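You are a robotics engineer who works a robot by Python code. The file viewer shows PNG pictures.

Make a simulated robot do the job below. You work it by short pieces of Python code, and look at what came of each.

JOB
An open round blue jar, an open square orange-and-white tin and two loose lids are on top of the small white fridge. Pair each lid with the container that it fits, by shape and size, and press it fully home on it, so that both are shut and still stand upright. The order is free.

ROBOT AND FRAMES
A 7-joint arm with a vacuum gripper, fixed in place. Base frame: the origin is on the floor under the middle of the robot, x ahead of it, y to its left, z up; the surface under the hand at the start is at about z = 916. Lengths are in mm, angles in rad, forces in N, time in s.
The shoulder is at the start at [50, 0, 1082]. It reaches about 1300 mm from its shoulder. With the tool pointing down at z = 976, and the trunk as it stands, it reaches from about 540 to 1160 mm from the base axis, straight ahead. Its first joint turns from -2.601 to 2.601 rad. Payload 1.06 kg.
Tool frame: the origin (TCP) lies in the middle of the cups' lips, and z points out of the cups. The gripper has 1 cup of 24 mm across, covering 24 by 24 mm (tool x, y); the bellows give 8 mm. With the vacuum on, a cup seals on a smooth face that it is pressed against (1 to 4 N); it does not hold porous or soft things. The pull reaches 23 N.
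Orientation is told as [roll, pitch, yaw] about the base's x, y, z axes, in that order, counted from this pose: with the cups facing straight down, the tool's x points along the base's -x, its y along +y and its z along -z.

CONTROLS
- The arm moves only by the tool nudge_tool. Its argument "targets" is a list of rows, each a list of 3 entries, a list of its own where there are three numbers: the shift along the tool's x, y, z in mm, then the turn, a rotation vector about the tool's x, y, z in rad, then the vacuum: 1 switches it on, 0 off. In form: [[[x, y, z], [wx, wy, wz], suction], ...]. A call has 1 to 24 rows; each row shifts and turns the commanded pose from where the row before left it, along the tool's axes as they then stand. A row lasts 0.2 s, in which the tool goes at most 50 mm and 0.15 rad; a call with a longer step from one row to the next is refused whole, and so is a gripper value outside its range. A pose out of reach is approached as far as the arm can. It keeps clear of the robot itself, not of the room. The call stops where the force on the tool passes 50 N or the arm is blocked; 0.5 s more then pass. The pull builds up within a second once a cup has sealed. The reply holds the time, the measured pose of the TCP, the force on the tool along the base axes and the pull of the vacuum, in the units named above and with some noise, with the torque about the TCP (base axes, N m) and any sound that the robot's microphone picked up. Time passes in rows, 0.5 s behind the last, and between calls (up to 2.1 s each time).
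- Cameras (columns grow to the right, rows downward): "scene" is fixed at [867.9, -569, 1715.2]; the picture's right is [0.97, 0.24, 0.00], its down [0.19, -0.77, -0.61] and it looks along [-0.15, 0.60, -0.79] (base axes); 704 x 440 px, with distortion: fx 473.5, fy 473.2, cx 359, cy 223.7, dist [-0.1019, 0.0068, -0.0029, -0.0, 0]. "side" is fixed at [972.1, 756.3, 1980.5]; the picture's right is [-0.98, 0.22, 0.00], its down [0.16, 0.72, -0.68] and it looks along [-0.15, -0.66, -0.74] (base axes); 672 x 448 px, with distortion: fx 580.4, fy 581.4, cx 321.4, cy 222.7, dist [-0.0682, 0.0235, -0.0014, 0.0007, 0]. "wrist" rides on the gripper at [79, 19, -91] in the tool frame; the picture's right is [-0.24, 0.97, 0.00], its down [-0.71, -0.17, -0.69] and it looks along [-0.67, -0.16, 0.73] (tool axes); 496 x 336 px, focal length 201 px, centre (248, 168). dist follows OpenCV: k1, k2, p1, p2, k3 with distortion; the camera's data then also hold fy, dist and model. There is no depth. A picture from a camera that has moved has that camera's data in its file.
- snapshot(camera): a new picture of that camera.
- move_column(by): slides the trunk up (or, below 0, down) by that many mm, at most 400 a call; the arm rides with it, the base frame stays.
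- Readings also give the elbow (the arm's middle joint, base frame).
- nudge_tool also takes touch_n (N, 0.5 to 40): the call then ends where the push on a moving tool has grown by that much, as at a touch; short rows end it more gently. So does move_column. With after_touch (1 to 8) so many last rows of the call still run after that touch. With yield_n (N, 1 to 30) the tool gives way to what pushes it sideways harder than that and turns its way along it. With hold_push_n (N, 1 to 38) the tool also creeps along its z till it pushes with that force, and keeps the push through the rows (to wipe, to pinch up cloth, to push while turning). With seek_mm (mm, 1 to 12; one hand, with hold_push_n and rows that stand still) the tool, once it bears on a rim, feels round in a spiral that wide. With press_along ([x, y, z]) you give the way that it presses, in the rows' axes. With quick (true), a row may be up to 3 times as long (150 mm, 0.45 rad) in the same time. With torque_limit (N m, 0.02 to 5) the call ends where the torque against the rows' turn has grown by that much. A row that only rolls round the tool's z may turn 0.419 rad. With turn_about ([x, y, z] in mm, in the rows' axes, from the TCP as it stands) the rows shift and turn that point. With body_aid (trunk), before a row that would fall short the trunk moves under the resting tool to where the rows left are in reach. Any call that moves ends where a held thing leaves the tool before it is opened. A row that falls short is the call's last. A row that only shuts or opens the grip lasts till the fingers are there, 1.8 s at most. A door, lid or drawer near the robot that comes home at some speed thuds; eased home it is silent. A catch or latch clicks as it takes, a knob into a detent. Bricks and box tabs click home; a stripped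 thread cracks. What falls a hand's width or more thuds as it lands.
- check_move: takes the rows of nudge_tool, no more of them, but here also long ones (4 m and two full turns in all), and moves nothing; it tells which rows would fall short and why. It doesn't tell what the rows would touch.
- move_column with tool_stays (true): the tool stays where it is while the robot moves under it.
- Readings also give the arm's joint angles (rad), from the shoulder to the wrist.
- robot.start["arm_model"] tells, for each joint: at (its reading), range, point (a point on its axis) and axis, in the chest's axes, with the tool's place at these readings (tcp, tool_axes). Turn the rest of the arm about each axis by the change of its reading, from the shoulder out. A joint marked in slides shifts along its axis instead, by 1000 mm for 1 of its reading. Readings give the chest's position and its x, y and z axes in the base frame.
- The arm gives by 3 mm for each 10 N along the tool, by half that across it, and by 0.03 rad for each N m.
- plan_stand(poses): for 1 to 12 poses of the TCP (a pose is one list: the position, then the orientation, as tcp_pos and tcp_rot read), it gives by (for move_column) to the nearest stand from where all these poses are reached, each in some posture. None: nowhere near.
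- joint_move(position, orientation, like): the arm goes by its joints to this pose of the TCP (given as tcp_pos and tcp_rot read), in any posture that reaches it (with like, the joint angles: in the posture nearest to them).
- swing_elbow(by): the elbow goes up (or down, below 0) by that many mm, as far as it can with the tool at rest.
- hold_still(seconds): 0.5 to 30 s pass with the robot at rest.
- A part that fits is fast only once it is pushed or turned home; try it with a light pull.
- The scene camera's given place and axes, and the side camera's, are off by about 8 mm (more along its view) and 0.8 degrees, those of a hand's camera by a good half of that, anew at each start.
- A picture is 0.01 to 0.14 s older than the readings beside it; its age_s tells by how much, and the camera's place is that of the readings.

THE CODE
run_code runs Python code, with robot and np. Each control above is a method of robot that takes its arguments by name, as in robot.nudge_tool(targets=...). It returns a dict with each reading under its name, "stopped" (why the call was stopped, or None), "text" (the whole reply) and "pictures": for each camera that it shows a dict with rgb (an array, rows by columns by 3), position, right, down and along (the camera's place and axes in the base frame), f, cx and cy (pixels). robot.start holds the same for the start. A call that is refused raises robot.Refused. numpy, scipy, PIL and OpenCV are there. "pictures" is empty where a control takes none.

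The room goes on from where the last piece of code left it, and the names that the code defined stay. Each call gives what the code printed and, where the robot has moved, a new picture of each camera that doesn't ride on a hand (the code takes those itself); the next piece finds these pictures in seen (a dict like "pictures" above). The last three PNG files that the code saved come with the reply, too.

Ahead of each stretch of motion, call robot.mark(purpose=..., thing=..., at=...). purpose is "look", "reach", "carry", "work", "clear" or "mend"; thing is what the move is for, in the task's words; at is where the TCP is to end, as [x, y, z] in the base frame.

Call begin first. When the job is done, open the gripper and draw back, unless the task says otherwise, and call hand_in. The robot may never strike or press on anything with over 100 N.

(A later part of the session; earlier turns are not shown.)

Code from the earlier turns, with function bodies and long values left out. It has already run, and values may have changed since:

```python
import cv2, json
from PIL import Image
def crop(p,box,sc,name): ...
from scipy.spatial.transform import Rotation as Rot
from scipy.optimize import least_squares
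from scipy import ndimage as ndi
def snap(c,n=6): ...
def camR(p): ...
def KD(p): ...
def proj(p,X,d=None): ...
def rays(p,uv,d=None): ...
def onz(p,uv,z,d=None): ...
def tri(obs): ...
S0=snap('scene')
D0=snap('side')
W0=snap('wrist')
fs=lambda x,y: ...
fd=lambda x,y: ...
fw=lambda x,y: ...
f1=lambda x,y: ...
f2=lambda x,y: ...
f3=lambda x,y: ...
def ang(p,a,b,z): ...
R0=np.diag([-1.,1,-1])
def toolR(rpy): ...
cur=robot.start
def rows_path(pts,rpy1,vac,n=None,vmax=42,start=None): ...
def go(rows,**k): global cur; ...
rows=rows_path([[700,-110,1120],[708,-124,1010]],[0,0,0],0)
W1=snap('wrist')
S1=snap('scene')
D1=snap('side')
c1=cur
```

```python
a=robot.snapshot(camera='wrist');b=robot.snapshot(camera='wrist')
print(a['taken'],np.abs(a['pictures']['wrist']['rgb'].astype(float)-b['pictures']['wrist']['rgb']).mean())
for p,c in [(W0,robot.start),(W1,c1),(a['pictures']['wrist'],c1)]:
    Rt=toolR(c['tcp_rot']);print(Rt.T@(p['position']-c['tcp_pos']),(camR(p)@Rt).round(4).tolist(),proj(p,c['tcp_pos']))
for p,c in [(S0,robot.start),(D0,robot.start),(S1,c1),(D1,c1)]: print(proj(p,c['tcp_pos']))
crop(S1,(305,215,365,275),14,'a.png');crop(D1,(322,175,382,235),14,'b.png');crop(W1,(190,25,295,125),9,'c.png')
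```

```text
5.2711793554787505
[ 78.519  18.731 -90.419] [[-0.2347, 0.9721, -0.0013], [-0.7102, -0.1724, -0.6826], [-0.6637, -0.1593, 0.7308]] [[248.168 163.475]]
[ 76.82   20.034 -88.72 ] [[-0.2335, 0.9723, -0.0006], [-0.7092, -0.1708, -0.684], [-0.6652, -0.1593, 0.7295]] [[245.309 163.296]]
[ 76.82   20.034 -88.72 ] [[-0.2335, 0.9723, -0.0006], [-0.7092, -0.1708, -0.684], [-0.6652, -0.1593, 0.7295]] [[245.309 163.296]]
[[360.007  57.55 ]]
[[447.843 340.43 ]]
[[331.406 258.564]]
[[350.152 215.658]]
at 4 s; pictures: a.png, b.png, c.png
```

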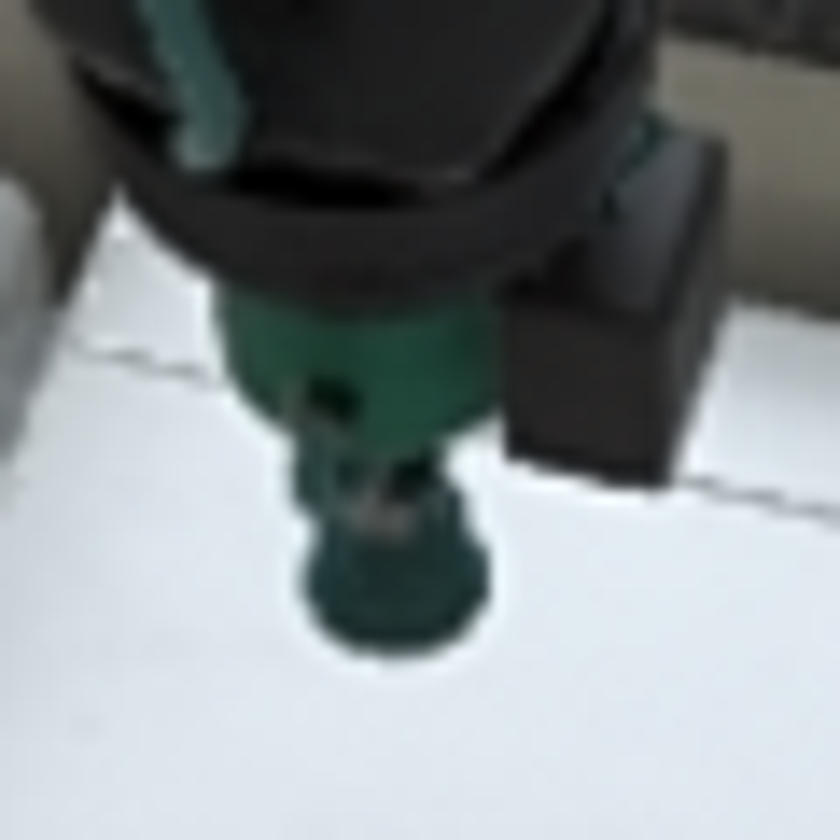

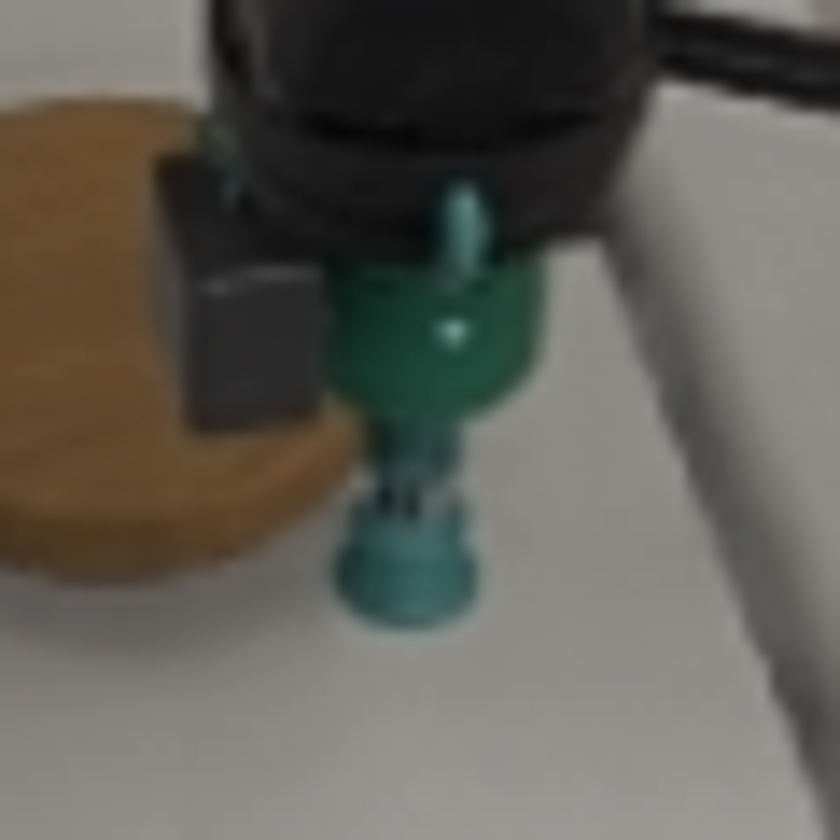

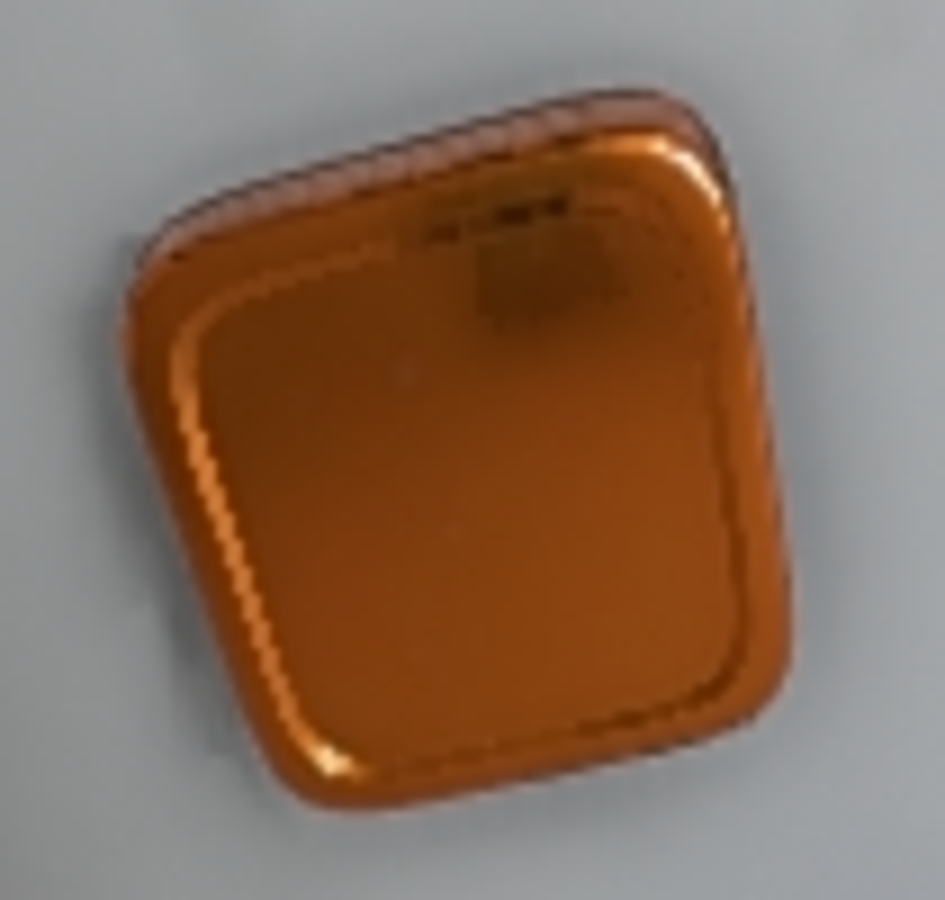

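```python
from scipy.spatial import ConvexHull
th=np.linspace(0,2*np.pi,72,endpoint=False)
def circ(x,y,z,r): return np.c_[x+r*np.cos(th),y+r*np.sin(th),np.full(len(th),z)]
def rsq(x,y,z,a,r,yaw):
    t=np.linspace(0,np.pi/2,9);P=[]
    for k,(sx,sy) in enumerate([(1,1),(-1,1),(-1,-1),(1,-1)]):
        P.append(np.c_[sx*(a-r)+r*np.cos(t+k*np.pi/2),sy*(a-r)+r*np.sin(t+k*np.pi/2)])
    P=np.vstack(P);c,s_=np.cos(yaw),np.sin(yaw)
    return np.c_[x+c*P[:,0]-s_*P[:,1],y+s_*P[:,0]+c*P[:,1],np.full(len(P),z)]
V={};PR={}
def par(n,v,s): V[n]=np.array(v,float);PR[n]=(np.array(v,float),np.broadcast_to(np.array(s,float),np.shape(v)).copy())
par('scene',np.zeros(6),[6,6,9,.01,.01,.01]);par('side',np.zeros(6),[6,6,9,.01,.01,.01]);par('wrist',np.zeros(6),[3,3,5,.006,.006,.006])
par('zt',[857],20)
par('sl',[709,-124,0],[10,10,.1]);par('sls',[37.5,13,14,1.5],[3,4,4,.7])   # half, corner r, height, edge round
par('rl',[709,-324],10);par('rls',[54,22,12,1.5],[4,6,4,.7])  # r, top height, thickness, chamfer
par('jar',[894,-97],10);par('jars',[54,114,2,4,51],[4,8,1,2,3])
par('tin',[1054,-232,.23],[10,10,.1]);par('tins',[35,11,102],[3,4,10])
par('cup',[12,0.5],[.15,.5])
MR=camR(W0)@toolR([0,0,0]); MP=np.array([78.6,18.9,-90.6])
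def addpose(n,c): par(n,list(c['tcp_pos'])+list(c['tcp_rot']),[.4,.4,.4,.0012,.0012,.0012])
addpose('p0',robot.start);addpose('p1',c1)
for p in (S0,D0,W0):p['pose']='p0'
for p in (S1,D1,W1):p['pose']='p1'
def t2b(V,n,X): return np.atleast_2d(X)@toolR(V[n][3:]).T+V[n][:3]
def camof(p,V):
    if p['name']!='wrist': return p
    q={k:p[k] for k in('f','cx','cy')};Rt=toolR(V[p['pose']][3:]);R=MR@Rt.T
    q.update(right=R[0],down=R[1],along=R[2],position=V[p['pose']][:3]+Rt@MP);return q
def PJ(p,X,V_=None):
    V_=V_ or V
    return proj(camof(p,V_),X,V_[p['name']])
def ONZ(p,uv,z): return onz(camof(p,V),uv,z,V[p['name']])
def sh_sl(V,p):
    x,y,w=V['sl'];a,r,h,e=V['sls'];z=V['zt'][0]
    return np.vstack([rsq(x,y,z,a,r,w),rsq(x,y,z+h-e,a,r,w),rsq(x,y,z+h,a-e,r-e,w)])
def sh_rl(V,p):
    x,y=V['rl'];r,h,t,e=V['rls'];z=V['zt'][0]
    return np.vstack([circ(x,y,z+h-t,r),circ(x,y,z+h-e,r),circ(x,y,z+h,r-e)])
def sh_jar(V,p):
    x,y=V['jar'];r,h,e,b,_=V['jars'];z=V['zt'][0]
    return np.vstack([circ(x,y,z,r-b),circ(x,y,z+b,r),circ(x,y,z+h-e,r),circ(x,y,z+h,r-e)])
def sh_tin(V,p):
    x,y,w=V['tin'];a,r,h=V['tins'];return rsq(x,y,V['zt'][0]+h,a,r,w)
def sh_cup(V,p): return t2b(V,p['pose'],np.vstack([circ(0,0,0,V['cup'][0]),circ(0,0,-V['cup'][1],V['cup'][0])]))
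def hull(uv): return uv[ConvexHull(uv).vertices]
def sdist(H,pts):
    E=np.roll(H,-1,0)-H;N=np.c_[E[:,1],-E[:,0]];N/=np.linalg.norm(N,axis=1)[:,None]+1e-12
    return (pts@N.T-(H*N).sum(1)).max(1)
def samples(H,step):
    Hc=np.vstack([H,H[:1]]);L=np.r_[0,np.cumsum(np.linalg.norm(np.diff(Hc,axis=0),axis=1))]
    s=np.arange(0,L[-1],step);f=lambda s:np.c_[np.interp(s%L[-1],L,Hc[:,0]),np.interp(s%L[-1],L,Hc[:,1])]
    P=f(s);T=f(s+.7)-f(s-.7);N=np.c_[T[:,1],-T[:,0]];return P,N/np.linalg.norm(N,axis=1)[:,None]
def extract(o,w):
    p=o['p'];P,N=samples(hull(PJ(p,o['sh'](V,p)))+np.array(o.get('off',[0,0])),o.get('step',2.0));o['off']=[0,0]
    h_,w_=p['rgb'].shape[:2];m=(P[:,0]>4)&(P[:,1]>4)&(P[:,0]<w_-5)&(P[:,1]<h_-5)
    if o.get('m'): m&=o['m'](P,N)
    P=P[m];N=N[m];ts=np.arange(-w-1,w+1.01,.1)
    Q=P[:,None]+N[:,None]*ts[None,:,None];T=np.c_[-N[:,1],N[:,0]][:,None]
    I=np.mean([np.stack([ndi.map_coordinates(p['rgb'][...,c],[(Q+T*k)[...,1],(Q+T*k)[...,0]],order=3,mode='nearest') for c in range(3)],-1) for k in(-.7,0,.7)],0)
    G=ndi.gaussian_filter1d(I,4,axis=1,order=1)*10
    mode=o.get('mode','grad')
    g={'grad':lambda:np.linalg.norm(G,axis=2),'up':lambda:G.sum(2)/1.73,'down':lambda:-G.sum(2)/1.73,'ridge':lambda:ndi.gaussian_filter1d(I.mean(2),4,axis=1)-I.mean(2).min(1)[:,None]}[mode]()
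    g=g[:,10:-10];k=g.argmax(1);ok=(k>0)&(k<g.shape[1]-1)&(g.max(1)>o.get('thr',12))
    o['pts']=(P+N*ts[10:-10][k][:,None])[ok]
OB=[];EX=[]
def ob(p,sh,**k): o=dict(p=p,sh=sh,**k);OB.append(o);return o
def res_o(o,V_): return sdist(hull(PJ(o['p'],o['sh'](V_,o['p']),V_)),o['pts'])
def solve(names=None,obs=None,verbose=True):
    global SD
    names=names or list(V);obs=obs or OB
    idx=np.cumsum([0]+[len(V[n]) for n in names]);sc=np.concatenate([PR[n][1] for n in names]);x0=np.concatenate([V[n] for n in names]);pr=np.concatenate([PR[n][0] for n in names])
    def un(x):
        W=dict(V);x=x0+x*sc
        for i,n in enumerate(names):W[n]=x[idx[i]:idx[i+1]]
        return W
    def f(x):
        W=un(x);r=[(x0+x*sc-pr)/sc]
        for o in obs:
            if len(o['pts']):
                e=res_o(o,W)/.3;e=np.sign(e)*np.sqrt(2*np.log1p(e*e/2));r.append(e*o.get('w',1)*min(1,np.sqrt(20/len(e))))
        for g in EX:r.append(np.ravel(g(W)))
        return np.concatenate(r)
    R=least_squares(f,np.zeros(len(x0)),max_nfev=25,ftol=1e-5);V.update(un(R.x))
    sd=np.sqrt(np.diag(np.linalg.inv(R.jac.T@R.jac)))*sc
    if verbose:
        for i,n in enumerate(names):print(n,V[n].round(4),'+-',sd[idx[i]:idx[i+1]])
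        print([(o['p']['name']+o['p']['pose'],o['sh'].__name__,len(o['pts']),round(float(np.median(np.abs(res_o(o,V)))),2)) for o in obs if len(o['pts'])])
def show(p,box,sc,name,shs=()):
    im=np.array(Image.fromarray(np.clip(p['rgb'],0,255).astype(np.uint8)).crop(box).resize((int((box[2]-box[0])*sc),int((box[3]-box[1])*sc)),Image.BICUBIC))
    tf=lambda u:np.round(((u+.5-box[:2])*sc-.5)*16).astype(np.int32)
    for o in OB:
        if o['p'] is p:
            cv2.polylines(im,[tf(hull(PJ(p,o['sh'](V,p))))],True,(0,255,0),1,cv2.LINE_AA,4)
            for q in tf(o['pts']):cv2.circle(im,tuple(int(t) for t in q),24,(255,0,0),-1,cv2.LINE_AA,4)
    for sh in shs: cv2.polylines(im,[tf(hull(PJ(p,sh(V,p))))],True,(255,255,0),1,cv2.LINE_AA,4)
    Image.fromarray(im).save(name)
# mask of the gripper in the wrist picture
GM=np.zeros((336,496),np.uint8)
cv2.fillPoly(GM,[(np.array([[568,400],[590,370],[620,364],[655,374],[673,402],[665,440],[665,555],[725,585],[745,620],[783,840],[462,840],[468,760],[447,750],[443,670],[475,610],[500,603],[525,565],[548,537],[578,535],[580,490],[575,440]])/2.5).astype(np.int32)],1)
GM=cv2.dilate(GM,np.ones((7,7),np.uint8))
ng=lambda P,N:GM[np.clip(P[:,1].round().astype(int),0,335),np.clip(P[:,0].round().astype(int),0,495)]==0
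for p in(S0,D0):
    ob(p,sh_sl);ob(p,sh_rl);ob(p,sh_jar);ob(p,sh_tin,mode='up')
ob(W1,sh_sl,m=ng);ob(W1,sh_rl,m=ng);ob(W1,sh_jar,m=lambda P,N:ng(P,N)&(P[:,1]<232));ob(W0,sh_sl);ob(W0,sh_jar,m=lambda P,N:N[:,1]<0.5)
ob(W0,sh_cup,m=lambda P,N:N[:,1]<0.4);ob(W1,sh_cup,m=lambda P,N:N[:,1]<0.4)
ob(S1,sh_cup,m=lambda P,N:N[:,1]>-.2,step=1,off=[1.4,-2.6]);ob(D1,sh_cup,m=lambda P,N:N[:,1]>-.2,step=1)
ob(S0,sh_cup,m=lambda P,N:N[:,1]>-.2,step=1,off=[3.8,0],w=.5);ob(D0,sh_cup,m=lambda P,N:N[:,1]>-.2,step=1,off=[2.3,.5],w=.5)
for w_ in(4,2.5,1.5):
    for o in OB:extract(o,w_ if o['sh'] is not sh_cup else min(w_,2.5))
    solve(verbose=w_==1.5)
show(S0,(250,230,570,440),4,'a.png');show(D0,(160,160,400,320),5,'b.png');show(W1,(0,0,400,280),3,'c.png')
```

```text
scene [ -1.472  -0.413 -12.787   0.004   0.002   0.016] +- [2.546 2.104 1.589 0.002 0.003 0.002]
side [ 0.734 -2.657  7.934  0.002  0.001 -0.007] +- [2.424 2.497 2.448 0.002 0.002 0.003]
wrist [-0.336 -0.003 -2.326  0.005 -0.006  0.001] +- [0.213 0.281 0.472 0.002 0.002 0.002]
zt [851.54] +- [0.77]
sl [ 708.072 -126.476   -0.017] +- [0.568 0.526 0.007]
sls [36.422 17.035 19.769  0.887] +- [0.207 0.726 0.831 0.675]
rl [ 709.586 -329.668] +- [0.687 0.748]
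rls [56.857 25.097 16.862  1.359] +- [0.203 0.948 0.765 0.647]
jar [895.5   -99.254] +- [0.621 0.578]
jars [ 54.448 117.382   1.932   0.001  51.   ] +- [0.168 1.306 0.992 0.725 3.   ]
tin [1056.139 -234.112    0.243] +- [0.877 0.831 0.009]
tins [ 35.338  13.428 112.83 ] +- [0.156 0.829 1.131]
cup [12.212  0.52 ] +- [0.066 0.388]
p0 [ 655.582  305.655 1139.337   -0.002   -0.001   -0.001] +- [0.389 0.393 0.379 0.001 0.001 0.001]
p1 [ 708.028 -124.604 1009.846   -0.       0.      -0.001] +- [0.387 0.391 0.379 0.001 0.001 0.001]
[('scenep0', 'sh_sl', 58, 0.57), ('scenep0', 'sh_rl', 80, 0.19), ('scenep0', 'sh_jar', 111, 0.26), ('scenep0', 'sh_tin', 75, 0.2), ('sidep0', 'sh_sl', 42, 0.49), ('sidep0', 'sh_rl', 61, 0.13), ('sidep0', 'sh_jar', 96, 0.31), ('sidep0', 'sh_tin', 48, 0.16), ('wristp1', 'sh_sl', 83, 0.33), ('wristp1', 'sh_rl', 151, 0.14), ('wristp1', 'sh_jar', 55, 0.12), ('wristp0', 'sh_sl', 72, 0.32), ('wristp0', 'sh_jar', 74, 0.08), ('wristp0', 'sh_cup', 32, 0.1), ('wristp1', 'sh_cup', 33, 0.1), ('scenep1', 'sh_cup', 23, 0.02), ('sidep1', 'sh_cup', 16, 0.09), ('scenep0', 'sh_cup', 16, 0.15), ('sidep0', 'sh_cup', 23, 0.27)]
at 4 s; pictures: a.png, b.png, c.png
```

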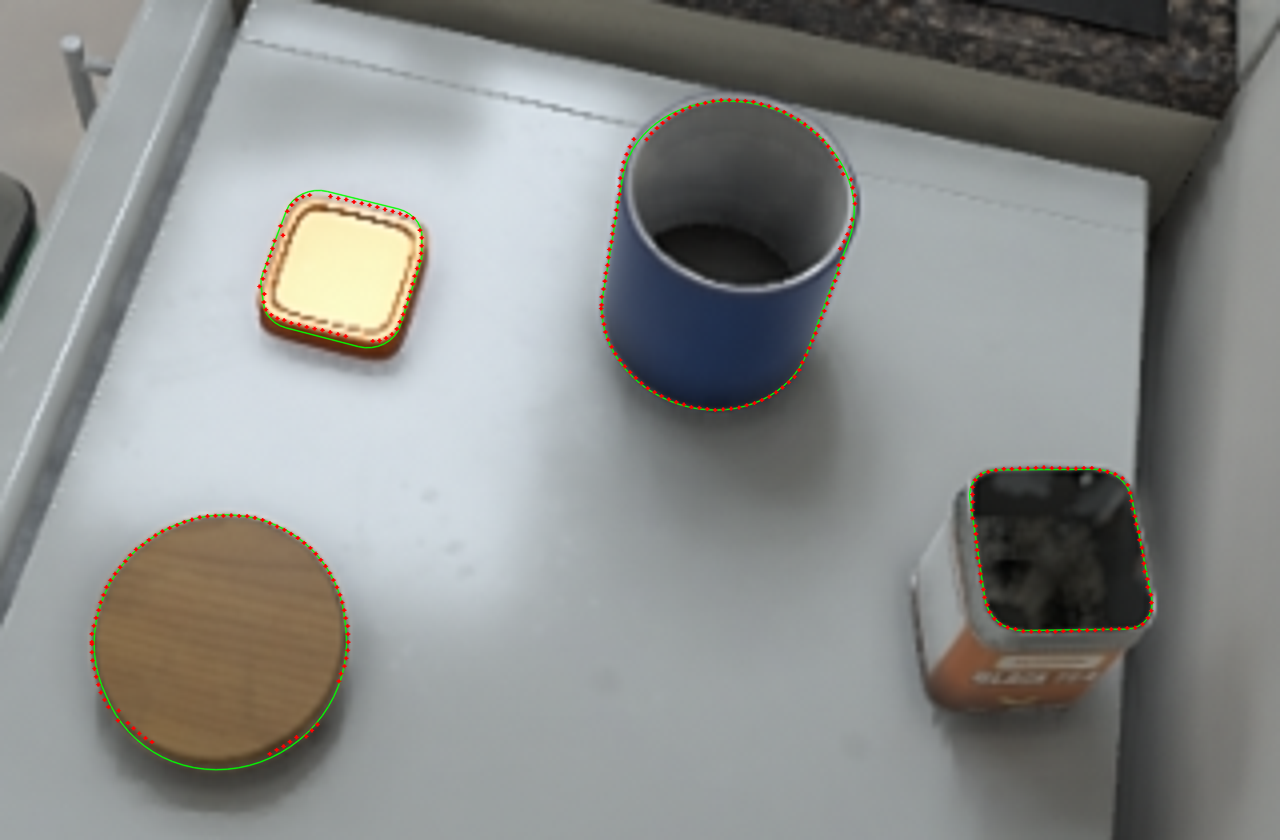

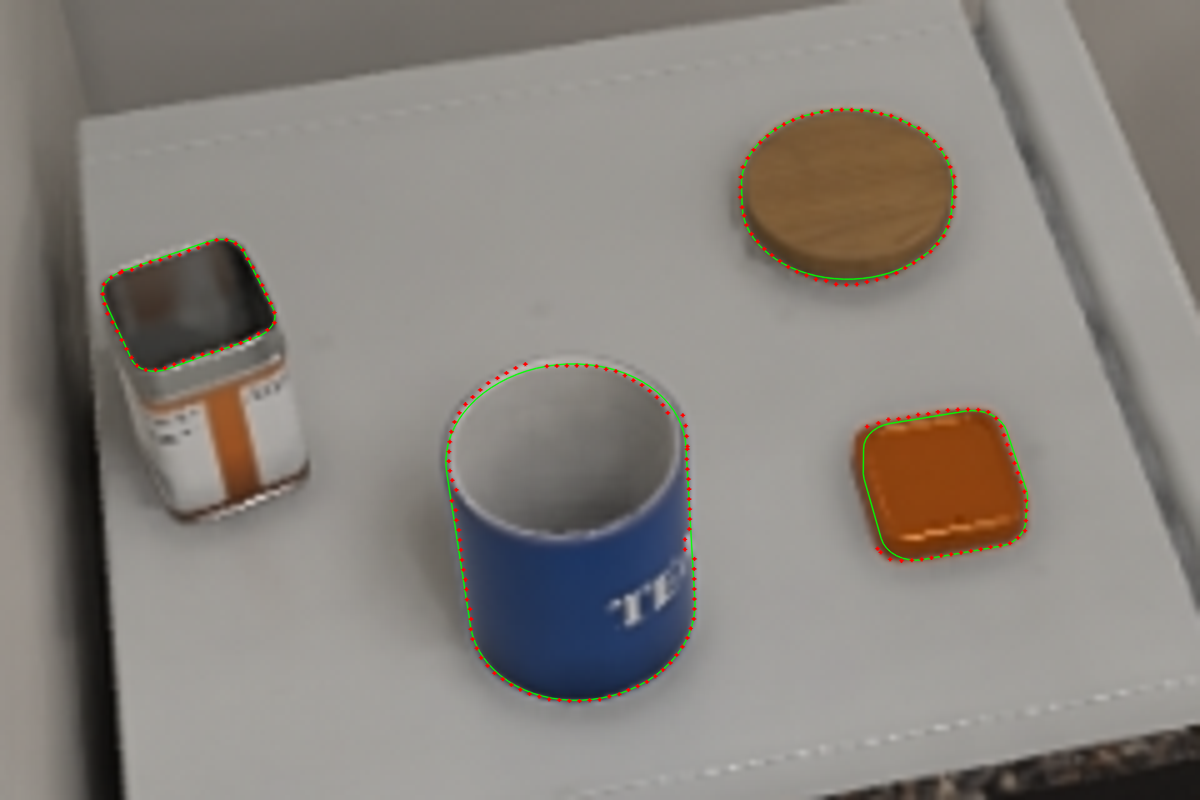

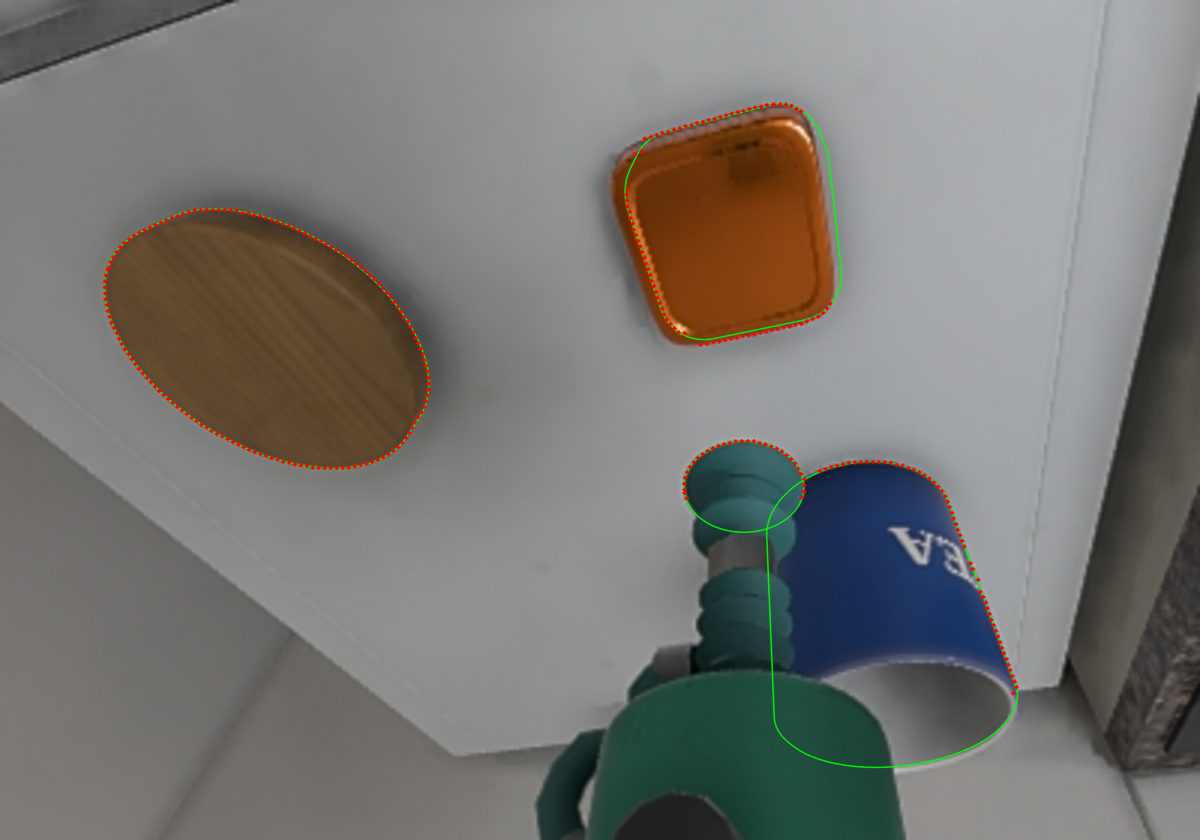

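```python
def extract(o,w):
    p=o['p'];P,N=samples(hull(PJ(p,o['sh'](V,p)))+np.array(o.get('off',[0,0])),o.get('step',2.0));o['off']=[0,0]
    h_,w_=p['rgb'].shape[:2];m=(P[:,0]>4)&(P[:,1]>4)&(P[:,0]<w_-5)&(P[:,1]<h_-5)
    if o.get('m'): m&=o['m'](P,N)
    P=P[m];N=N[m];ts=np.arange(-w-1,w+1.01,.1)
    if len(P)==0: o['pts']=P;return
    if 'spl' not in p: p['spl']=[ndi.spline_filter(p['rgb'][...,c].astype(float)) for c in range(3)]
    Q=P[:,None]+N[:,None]*ts[None,:,None];T=np.c_[-N[:,1],N[:,0]][:,None]
    I=np.mean([np.stack([ndi.map_coordinates(p['spl'][c],[(Q+T*k)[...,1],(Q+T*k)[...,0]],order=3,mode='mirror',prefilter=False) for c in range(3)],-1) for k in(-.7,0,.7)],0)
    G=ndi.gaussian_filter1d(I,4,axis=1,order=1)*10
    mode=o.get('mode','grad')
    if isinstance(mode,str):
        g={'grad':lambda:np.linalg.norm(G,axis=2),'up':lambda:G.sum(2)/1.73,'down':lambda:-G.sum(2)/1.73,'ridge':lambda:-ndi.gaussian_filter1d(I.mean(2),6,axis=1,order=2,mode='nearest')*100}[mode]()
    else: g=G@np.array(mode,float)
    g=g[:,10:-10];k=g.argmax(1);ok=(k>0)&(k<g.shape[1]-1)&(g.max(1)>o.get('thr',8))
    o['pts']=(P+N*ts[10:-10][k][:,None])[ok]
def sh_jrim(V,p): return circ(*V['jar'],V['zt'][0]+V['jars'][1],V['jars'][4])
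for n in ['sl','sls','rls','jars']: V[n]=PR[n][0].copy()
V['zt'][0]=854;V['tins'][2]=110;V['jars']=np.array([55,118,2,2,52.]);V['rls']=np.array([56.5,24,14,1.5]);V['sl']=np.array([709,-128,0.]);V['sls'][0]=38.5
X=ONZ(S0,[(405,164),(490,180),(429,93),(502,104)],921);print(X)
Rr=np.linalg.norm(ONZ(S0,[(436,166),(528,183),(467,94),(530,106)],921)-X,axis=1);print(Rr)
par('hz',[921],8)
def mk(i):
    def sh_ring(V,p): return circ(*V['ring%d'%i][:2],V['hz'][0],V['ring%d'%i][2])
    return sh_ring
for i in range(4):par('ring%d'%i,[*X[i,:2],Rr[i]],20)
RG=[mk(i) for i in range(4)]
OB[:]=[o for o in OB if o['sh'] is sh_cup]
for p in(S0,D0):
    ob(p,sh_sl,mode=[0,0,1]);ob(p,sh_rl,mode=[0,0,1],m=(lambda P,N:N[:,1]<0.4) if p is S0 else None);ob(p,sh_jar,mode=[1,0,0],m=lambda P,N:N[:,1]>-.2);ob(p,sh_tin,mode='up');ob(p,sh_jrim,mode='ridge')
ob(W1,sh_sl,m=ng,mode=[0,0,1]);ob(W1,sh_rl,m=ng,mode=[0,0,1]);ob(W1,sh_jar,mode=[1,0,0],m=lambda P,N:ng(P,N)&(P[:,1]<232));ob(W0,sh_sl,mode=[0,0,1]);ob(W0,sh_jar,mode=[1,0,0],m=lambda P,N:N[:,1]<0.5)
ob(W1,sh_jrim,mode='ridge',m=ng);ob(W0,sh_jrim,mode='ridge')
for p,I in[(S0,[0,1,3]),(D0,[0,1]),(W0,[0,1,3]),(W1,[1])]:
    for i in I: ob(p,RG[i],mode='ridge',m=ng if p['name']=='wrist' else None,step=4,w=.7)
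for w_ in(5,3,2,1.5):
    for o in OB:extract(o,w_ if o['sh'] is not sh_cup else min(w_,1.5))
    solve(verbose=w_==1.5)
show(S0,(250,130,570,440),4,'a.png');show(D0,(160,160,420,448),4,'b.png');show(W1,(0,0,496,280),3,'c.png')
```

```text
[[779.903 227.464 921.   ]
 [982.634 228.69  921.   ]
 [791.425 515.708 921.   ]
 [992.22  523.579 921.   ]]
[ 73.94   89.687 105.744  77.246]
scene [ -1.645  -0.301 -11.167   0.004   0.001   0.014] +- [1.48  1.12  1.423 0.001 0.002 0.001]
side [ 0.963  0.276  9.67  -0.001  0.001 -0.006] +- [1.739 1.696 1.792 0.001 0.001 0.002]
wrist [-0.516  0.042 -3.793  0.005 -0.008  0.   ] +- [0.182 0.18  0.303 0.001 0.001 0.001]
zt [849.963] +- [0.593]
sl [ 709.496 -130.332   -0.004] +- [0.454 0.456 0.005]
sls [38.281 15.155 16.777  1.264] +- [0.139 0.533 0.735 0.662]
rl [ 709.132 -329.918] +- [0.641 0.692]
rls [57.082 26.657 16.519  1.323] +- [0.179 0.794 0.744 0.646]
jar [895.348 -98.941] +- [0.509 0.511]
jars [ 54.716 122.588   1.399   2.177  51.559] +- [0.131 0.41  0.964 0.473 0.117]
tin [1055.482 -234.197    0.24 ] +- [0.778 0.783 0.009]
tins [ 35.283  13.264 113.798] +- [0.15  0.826 0.629]
cup [12.308  0.631] +- [0.06  0.392]
p0 [ 655.596  305.635 1139.333   -0.002   -0.001   -0.001] +- [0.388 0.39  0.353 0.001 0.001 0.001]
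p1 [ 708.012 -124.592 1009.877   -0.       0.001   -0.001] +- [0.386 0.389 0.354 0.001 0.001 0.001]
hz [916.423] +- [0.522]
ring0 [777.127 236.068  74.334] +- [0.482 0.448 0.169]
ring1 [981.04  235.171  89.365] +- [0.672 0.612 0.184]
ring2 [791.426 515.708 105.744] +- [20. 20. 20.]
ring3 [991.91  530.063  74.439] +- [1.027 0.944 0.272]
[('wristp0', 'sh_cup', 32, 0.1), ('wristp1', 'sh_cup', 33, 0.1), ('scenep1', 'sh_cup', 23, 0.1), ('sidep1', 'sh_cup', 16, 0.12), ('scenep0', 'sh_cup', 16, 0.27), ('sidep0', 'sh_cup', 24, 0.3), ('scenep0', 'sh_sl', 58, 0.13), ('scenep0', 'sh_rl', 64, 0.11), ('scenep0', 'sh_jar', 76, 0.1), ('scenep0', 'sh_tin', 75, 0.19), ('scenep0', 'sh_jrim', 82, 0.11), ('sidep0', 'sh_sl', 55, 0.11), ('sidep0', 'sh_rl', 62, 0.11), ('sidep0', 'sh_jar', 66, 0.1), ('sidep0', 'sh_tin', 48, 0.19), ('sidep0', 'sh_jrim', 64, 0.1), ('wristp1', 'sh_sl', 126, 0.22), ('wristp1', 'sh_rl', 151, 0.1), ('wristp1', 'sh_jar', 57, 0.1), ('wristp0', 'sh_sl', 74, 0.12), ('wristp0', 'sh_jar', 73, 0.1), ('wristp1', 'sh_jrim', 53, 0.1), ('wristp0', 'sh_jrim', 60, 0.19), ('scenep0', 'sh_ring', 42, 0.09), ('scenep0', 'sh_ring', 52, 0.1), ('scenep0', 'sh_ring', 36, 0.08), ('sidep0', 'sh_ring', 57, 0.09), ('sidep0', 'sh_ring', 59, 0.1), ('wristp0', 'sh_ring', 46, 0.1), ('wristp0', 'sh_ring', 22, 0.09), ('wristp0', 'sh_ring', 43, 0.07), ('wristp1', 'sh_ring', 30, 0.1)]
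at 4 s; pictures: a.png, b.png, c.png
```

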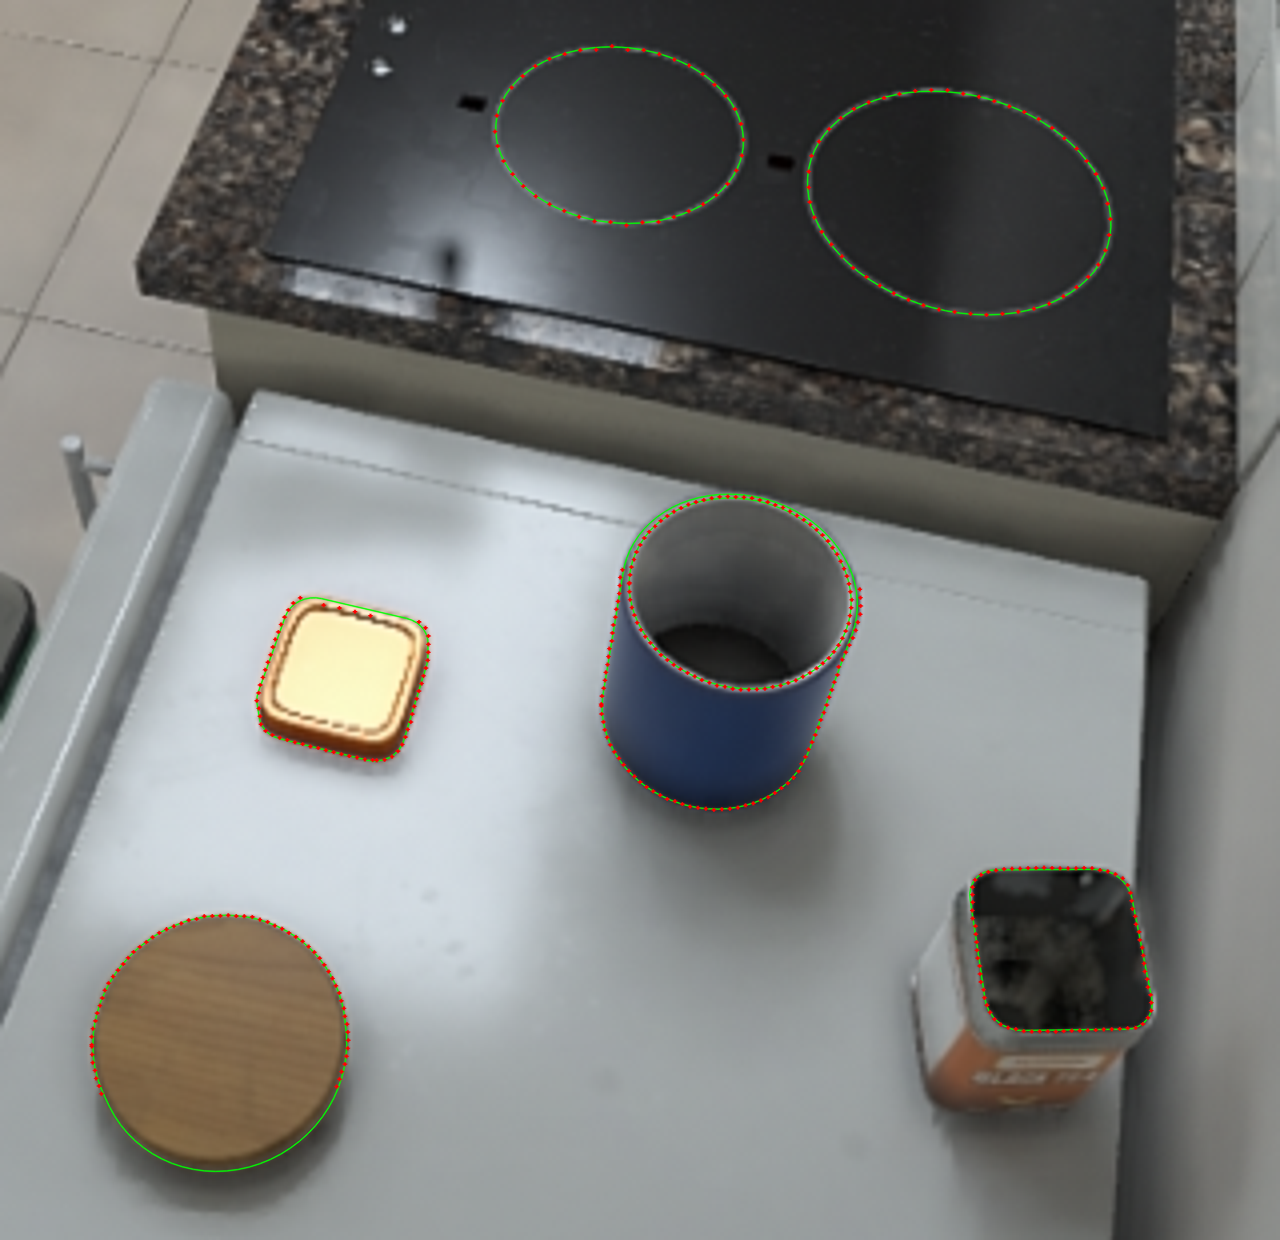

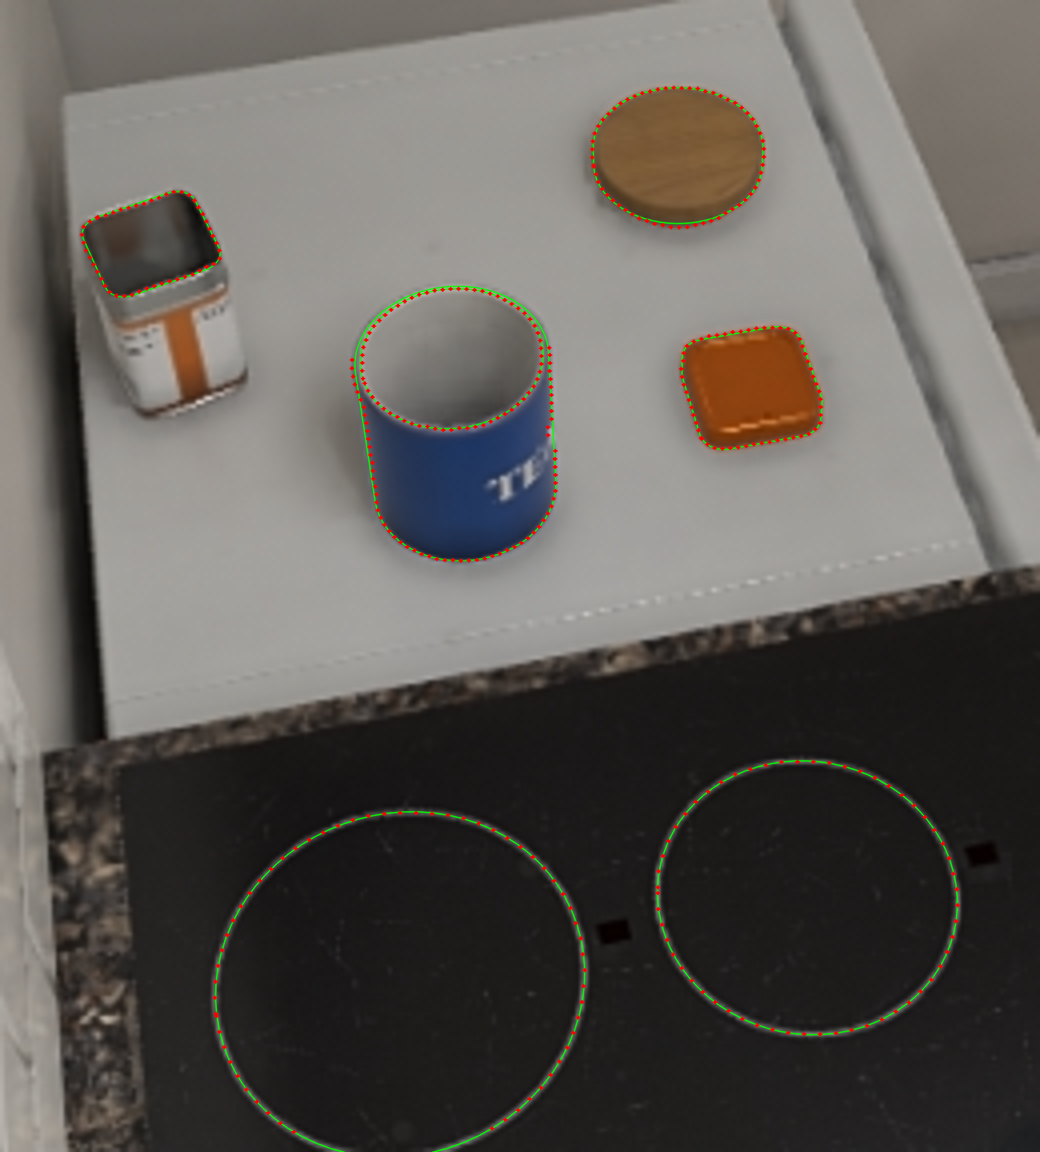

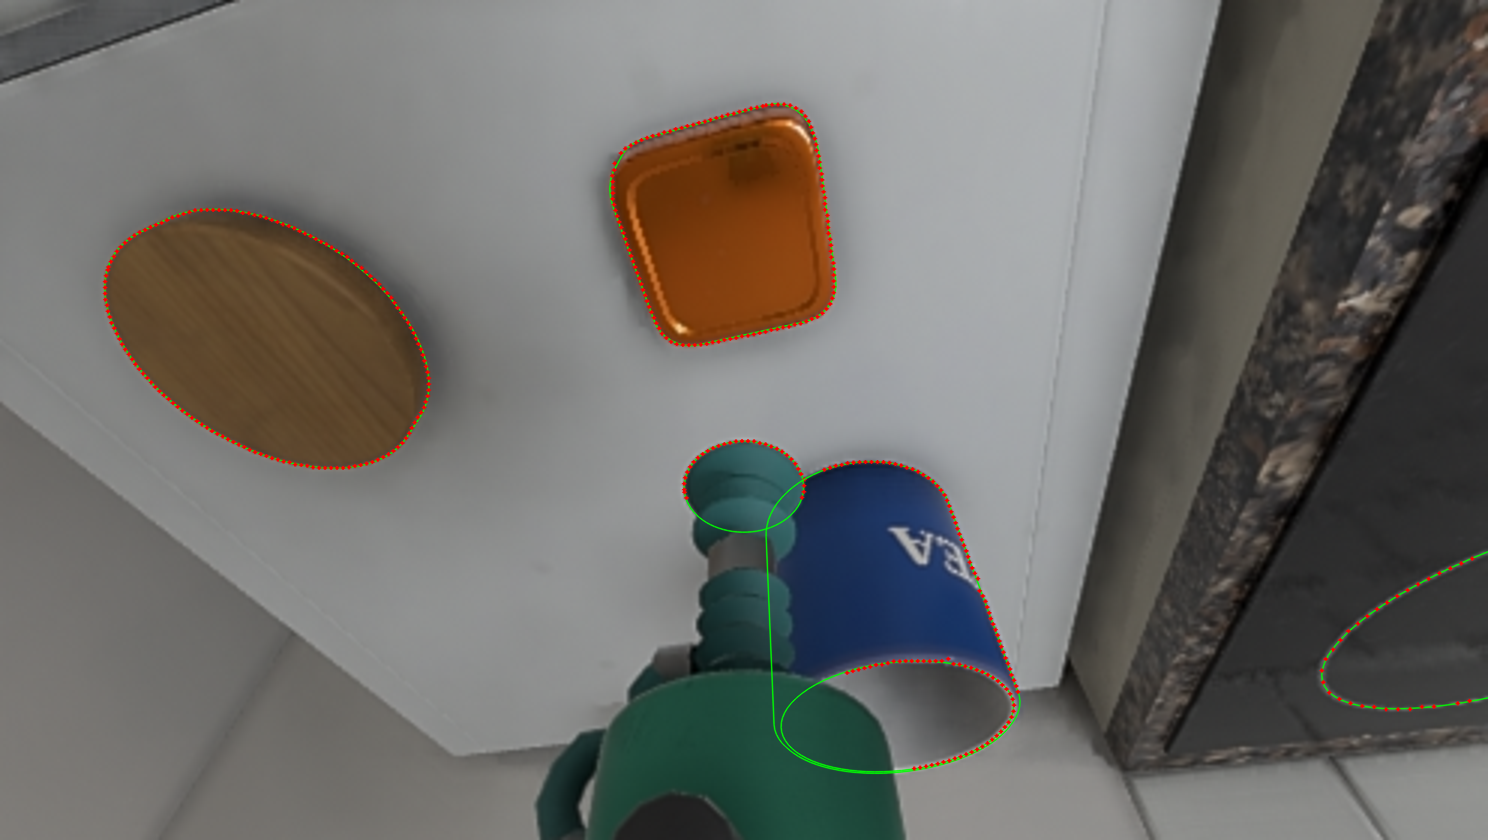

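```python
robot.mark(purpose='reach',thing='square lid',at=[709.5,-130.3,865])
go(rows_path([[709.5,-130.3,884]],[0,0,0],0,n=6))
def take(n):
    addpose(n,cur);out=[snap(c) for c in('wrist','scene','side')]
    for p in out:p['pose']=n
    return out
W2,S2,D2=take('p2')
new=[ob(W2,sh_sl,m=ng,mode=[0,0,1]),ob(W2,sh_rl,m=ng,mode=[0,0,1]),ob(W2,sh_jar,mode=[1,0,0],m=lambda P,N:ng(P,N)&(N[:,1]<.3))]
for w_ in(3,1.5):
    for o in new:extract(o,w_)
    solve(verbose=w_==1.5)
show(W2,(0,0,496,336),3,'c.png')
```

```text
t: 5.3
tcp_pos: [709.1, -129.1, 883.5]
tcp_rot: [-0.001, 0.0, -0.001]
ft_force: [0.2, 0.7, -1.0]
torque: [0.0, 0.02, 0.0]
pull: 0.0
joint angles: [0.194, 1.562, 0.096, 0.096, 0.0, -1.562, -0.194]
elbow: [612.1, -110.4, 1076.5]
joints allow a turn about the tool's z of: [3.142, -2.793]
trunk travel left (down, up): [-577.0, 133.0]
chest position: [-0.3, -0.1, 1082.2]
chest axes: [[1.0, 0.0, 0.0], [0.0, 1.0, 0.0], [0.0, 0.0, 1.0]]
scene [ -0.776  -0.143 -11.31    0.004   0.002   0.015] +- [1.419 1.084 1.22  0.001 0.001 0.001]
side [ 1.566 -0.055  9.413 -0.     0.002 -0.005] +- [1.673 1.616 1.634 0.001 0.001 0.002]
wrist [-0.624  0.033 -3.814  0.005 -0.009  0.001] +- [0.165 0.168 0.283 0.001 0.001 0.001]
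zt [849.636] +- [0.457]
sl [ 710.148 -130.177   -0.005] +- [0.334 0.311 0.004]
sls [38.088 14.419 17.32   1.296] +- [0.118 0.376 0.687 0.65 ]
rl [ 709.907 -329.857] +- [0.493 0.522]
rls [57.07  26.593 16.687  1.307] +- [0.148 0.5   0.368 0.393]
jar [895.92  -98.569] +- [0.403 0.405]
jars [ 54.744 122.827   1.399   2.397  51.57 ] +- [0.121 0.356 0.964 0.423 0.11 ]
tin [1056.249 -233.681    0.241] +- [0.646 0.656 0.009]
tins [ 35.297  13.286 113.997] +- [0.147 0.827 0.592]
cup [12.309  0.642] +- [0.06 0.39]
p0 [ 655.621  305.669 1139.359   -0.002   -0.001   -0.001] +- [0.387 0.382 0.348 0.001 0.001 0.001]
p1 [ 708.518 -124.481 1009.7      0.       0.      -0.001] +- [0.293 0.284 0.279 0.001 0.001 0.001]
hz [916.465] +- [0.467]
ring0 [777.279 236.322  74.344] +- [0.464 0.409 0.159]
ring1 [981.243 235.674  89.383] +- [0.617 0.557 0.171]
ring2 [791.426 515.708 105.744] +- [20. 20. 20.]
ring3 [991.763 530.681  74.469] +- [0.978 0.845 0.264]
p2 [ 708.562 -129.248  883.651   -0.001    0.      -0.001] +- [0.297 0.295 0.309 0.001 0.001 0.001]
[('wristp0', 'sh_cup', 32, 0.1), ('wristp1', 'sh_cup', 33, 0.1), ('scenep1', 'sh_cup', 23, 0.1), ('sidep1', 'sh_cup', 16, 0.13), ('scenep0', 'sh_cup', 16, 0.25), ('sidep0', 'sh_cup', 24, 0.3), ('scenep0', 'sh_sl', 58, 0.14), ('scenep0', 'sh_rl', 64, 0.13), ('scenep0', 'sh_jar', 76, 0.11), ('scenep0', 'sh_tin', 75, 0.19), ('scenep0', 'sh_jrim', 82, 0.12), ('sidep0', 'sh_sl', 55, 0.14), ('sidep0', 'sh_rl', 62, 0.11), ('sidep0', 'sh_jar', 66, 0.11), ('sidep0', 'sh_tin', 48, 0.19), ('sidep0', 'sh_jrim', 64, 0.1), ('wristp1', 'sh_sl', 126, 0.22), ('wristp1', 'sh_rl', 151, 0.12), ('wristp1', 'sh_jar', 57, 0.1), ('wristp0', 'sh_sl', 74, 0.15), ('wristp0', 'sh_jar', 73, 0.12), ('wristp1', 'sh_jrim', 53, 0.1), ('wristp0', 'sh_jrim', 60, 0.18), ('scenep0',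 'sh_ring', 42, 0.09), ('scenep0', 'sh_ring', 52, 0.1), ('scenep0', 'sh_ring', 36, 0.08), ('sidep0', 'sh_ring', 57, 0.08), ('sidep0', 'sh_ring', 59, 0.09), ('wristp0', 'sh_ring', 46, 0.09), ('wristp0', 'sh_ring', 22, 0.1), ('wristp0', 'sh_ring', 43, 0.08), ('wristp1', 'sh_ring', 30, 0.1), ('wristp2', 'sh_sl', 173, 0.22), ('wristp2', 'sh_rl', 64, 0.09), ('wristp2', 'sh_jar', 82, 0.1)]
at 5 s; pictures: scene, side, c.png
```

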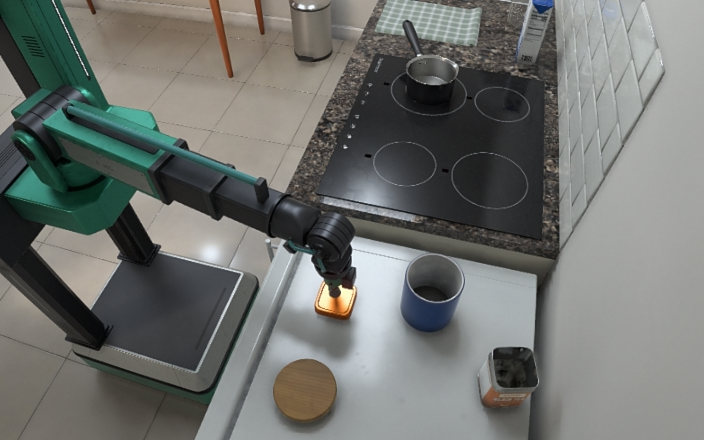

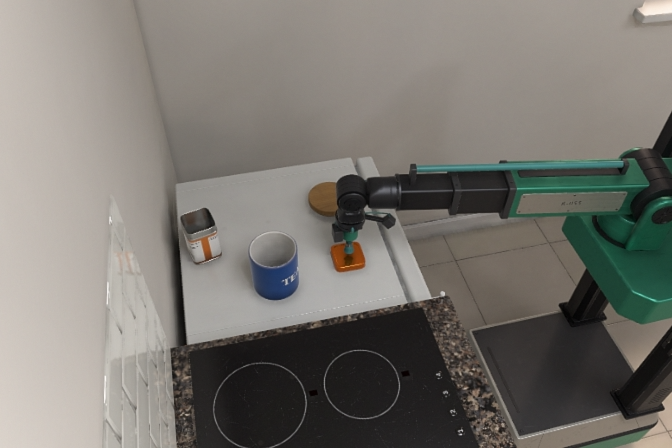

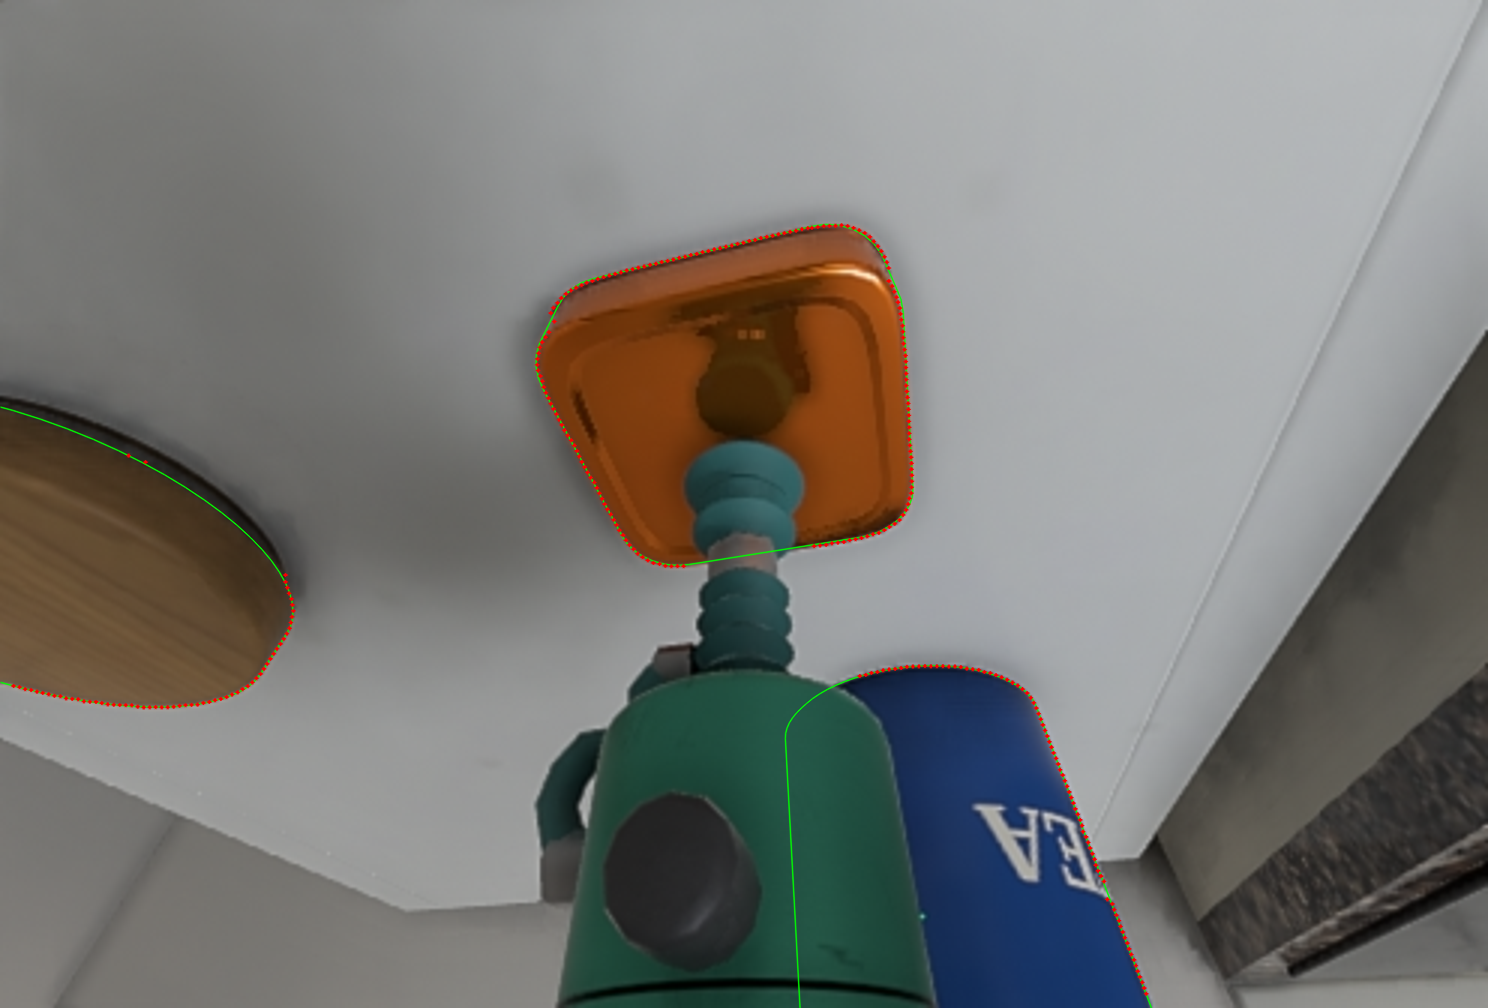

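```python
def brow(d,vac,w=(0,0,0)):
    Rt=toolR(cur['tcp_rot']);return [(Rt.T@np.array(d,float)).tolist(),(Rt.T@np.array(w,float)).tolist(),vac]
go([brow([.8,-.5,-5],0),brow([.5,-.4,-5],1),brow([0,0,-4],1)]+[brow([0,0,-2],1)]*7,touch_n=3)
W3,S3,D3=take('p3');show(W3,(100,50,400,260),4,'c.png',[sh_sl,sh_cup])
```

```text
t: 6.9
tcp_pos: [709.8, -130.8, 869.2]
tcp_rot: [-0.001, 0.0, -0.001]
ft_force: [-0.4, 0.2, 0.3]
torque: [-0.01, -0.01, 0.0]
pull: 23.2
joint angles: [0.195, 1.539, 0.096, 0.096, 0.0, -1.539, -0.195]
elbow: [611.8, -110.7, 1062.1]
joints allow a turn about the tool's z of: [3.142, -2.793]
trunk travel left (down, up): [-577.0, 133.0]
chest position: [-0.3, -0.1, 1082.2]
chest axes: [[1.0, 0.0, 0.0], [0.0, 1.0, 0.0], [0.0, 0.0, 1.0]]
stopped in row 6: the force on the tool changed by as much as was asked; the commanded pose now lies on the row's line, as far along as the tool got
at 7 s; pictures: scene, side, c.png
```

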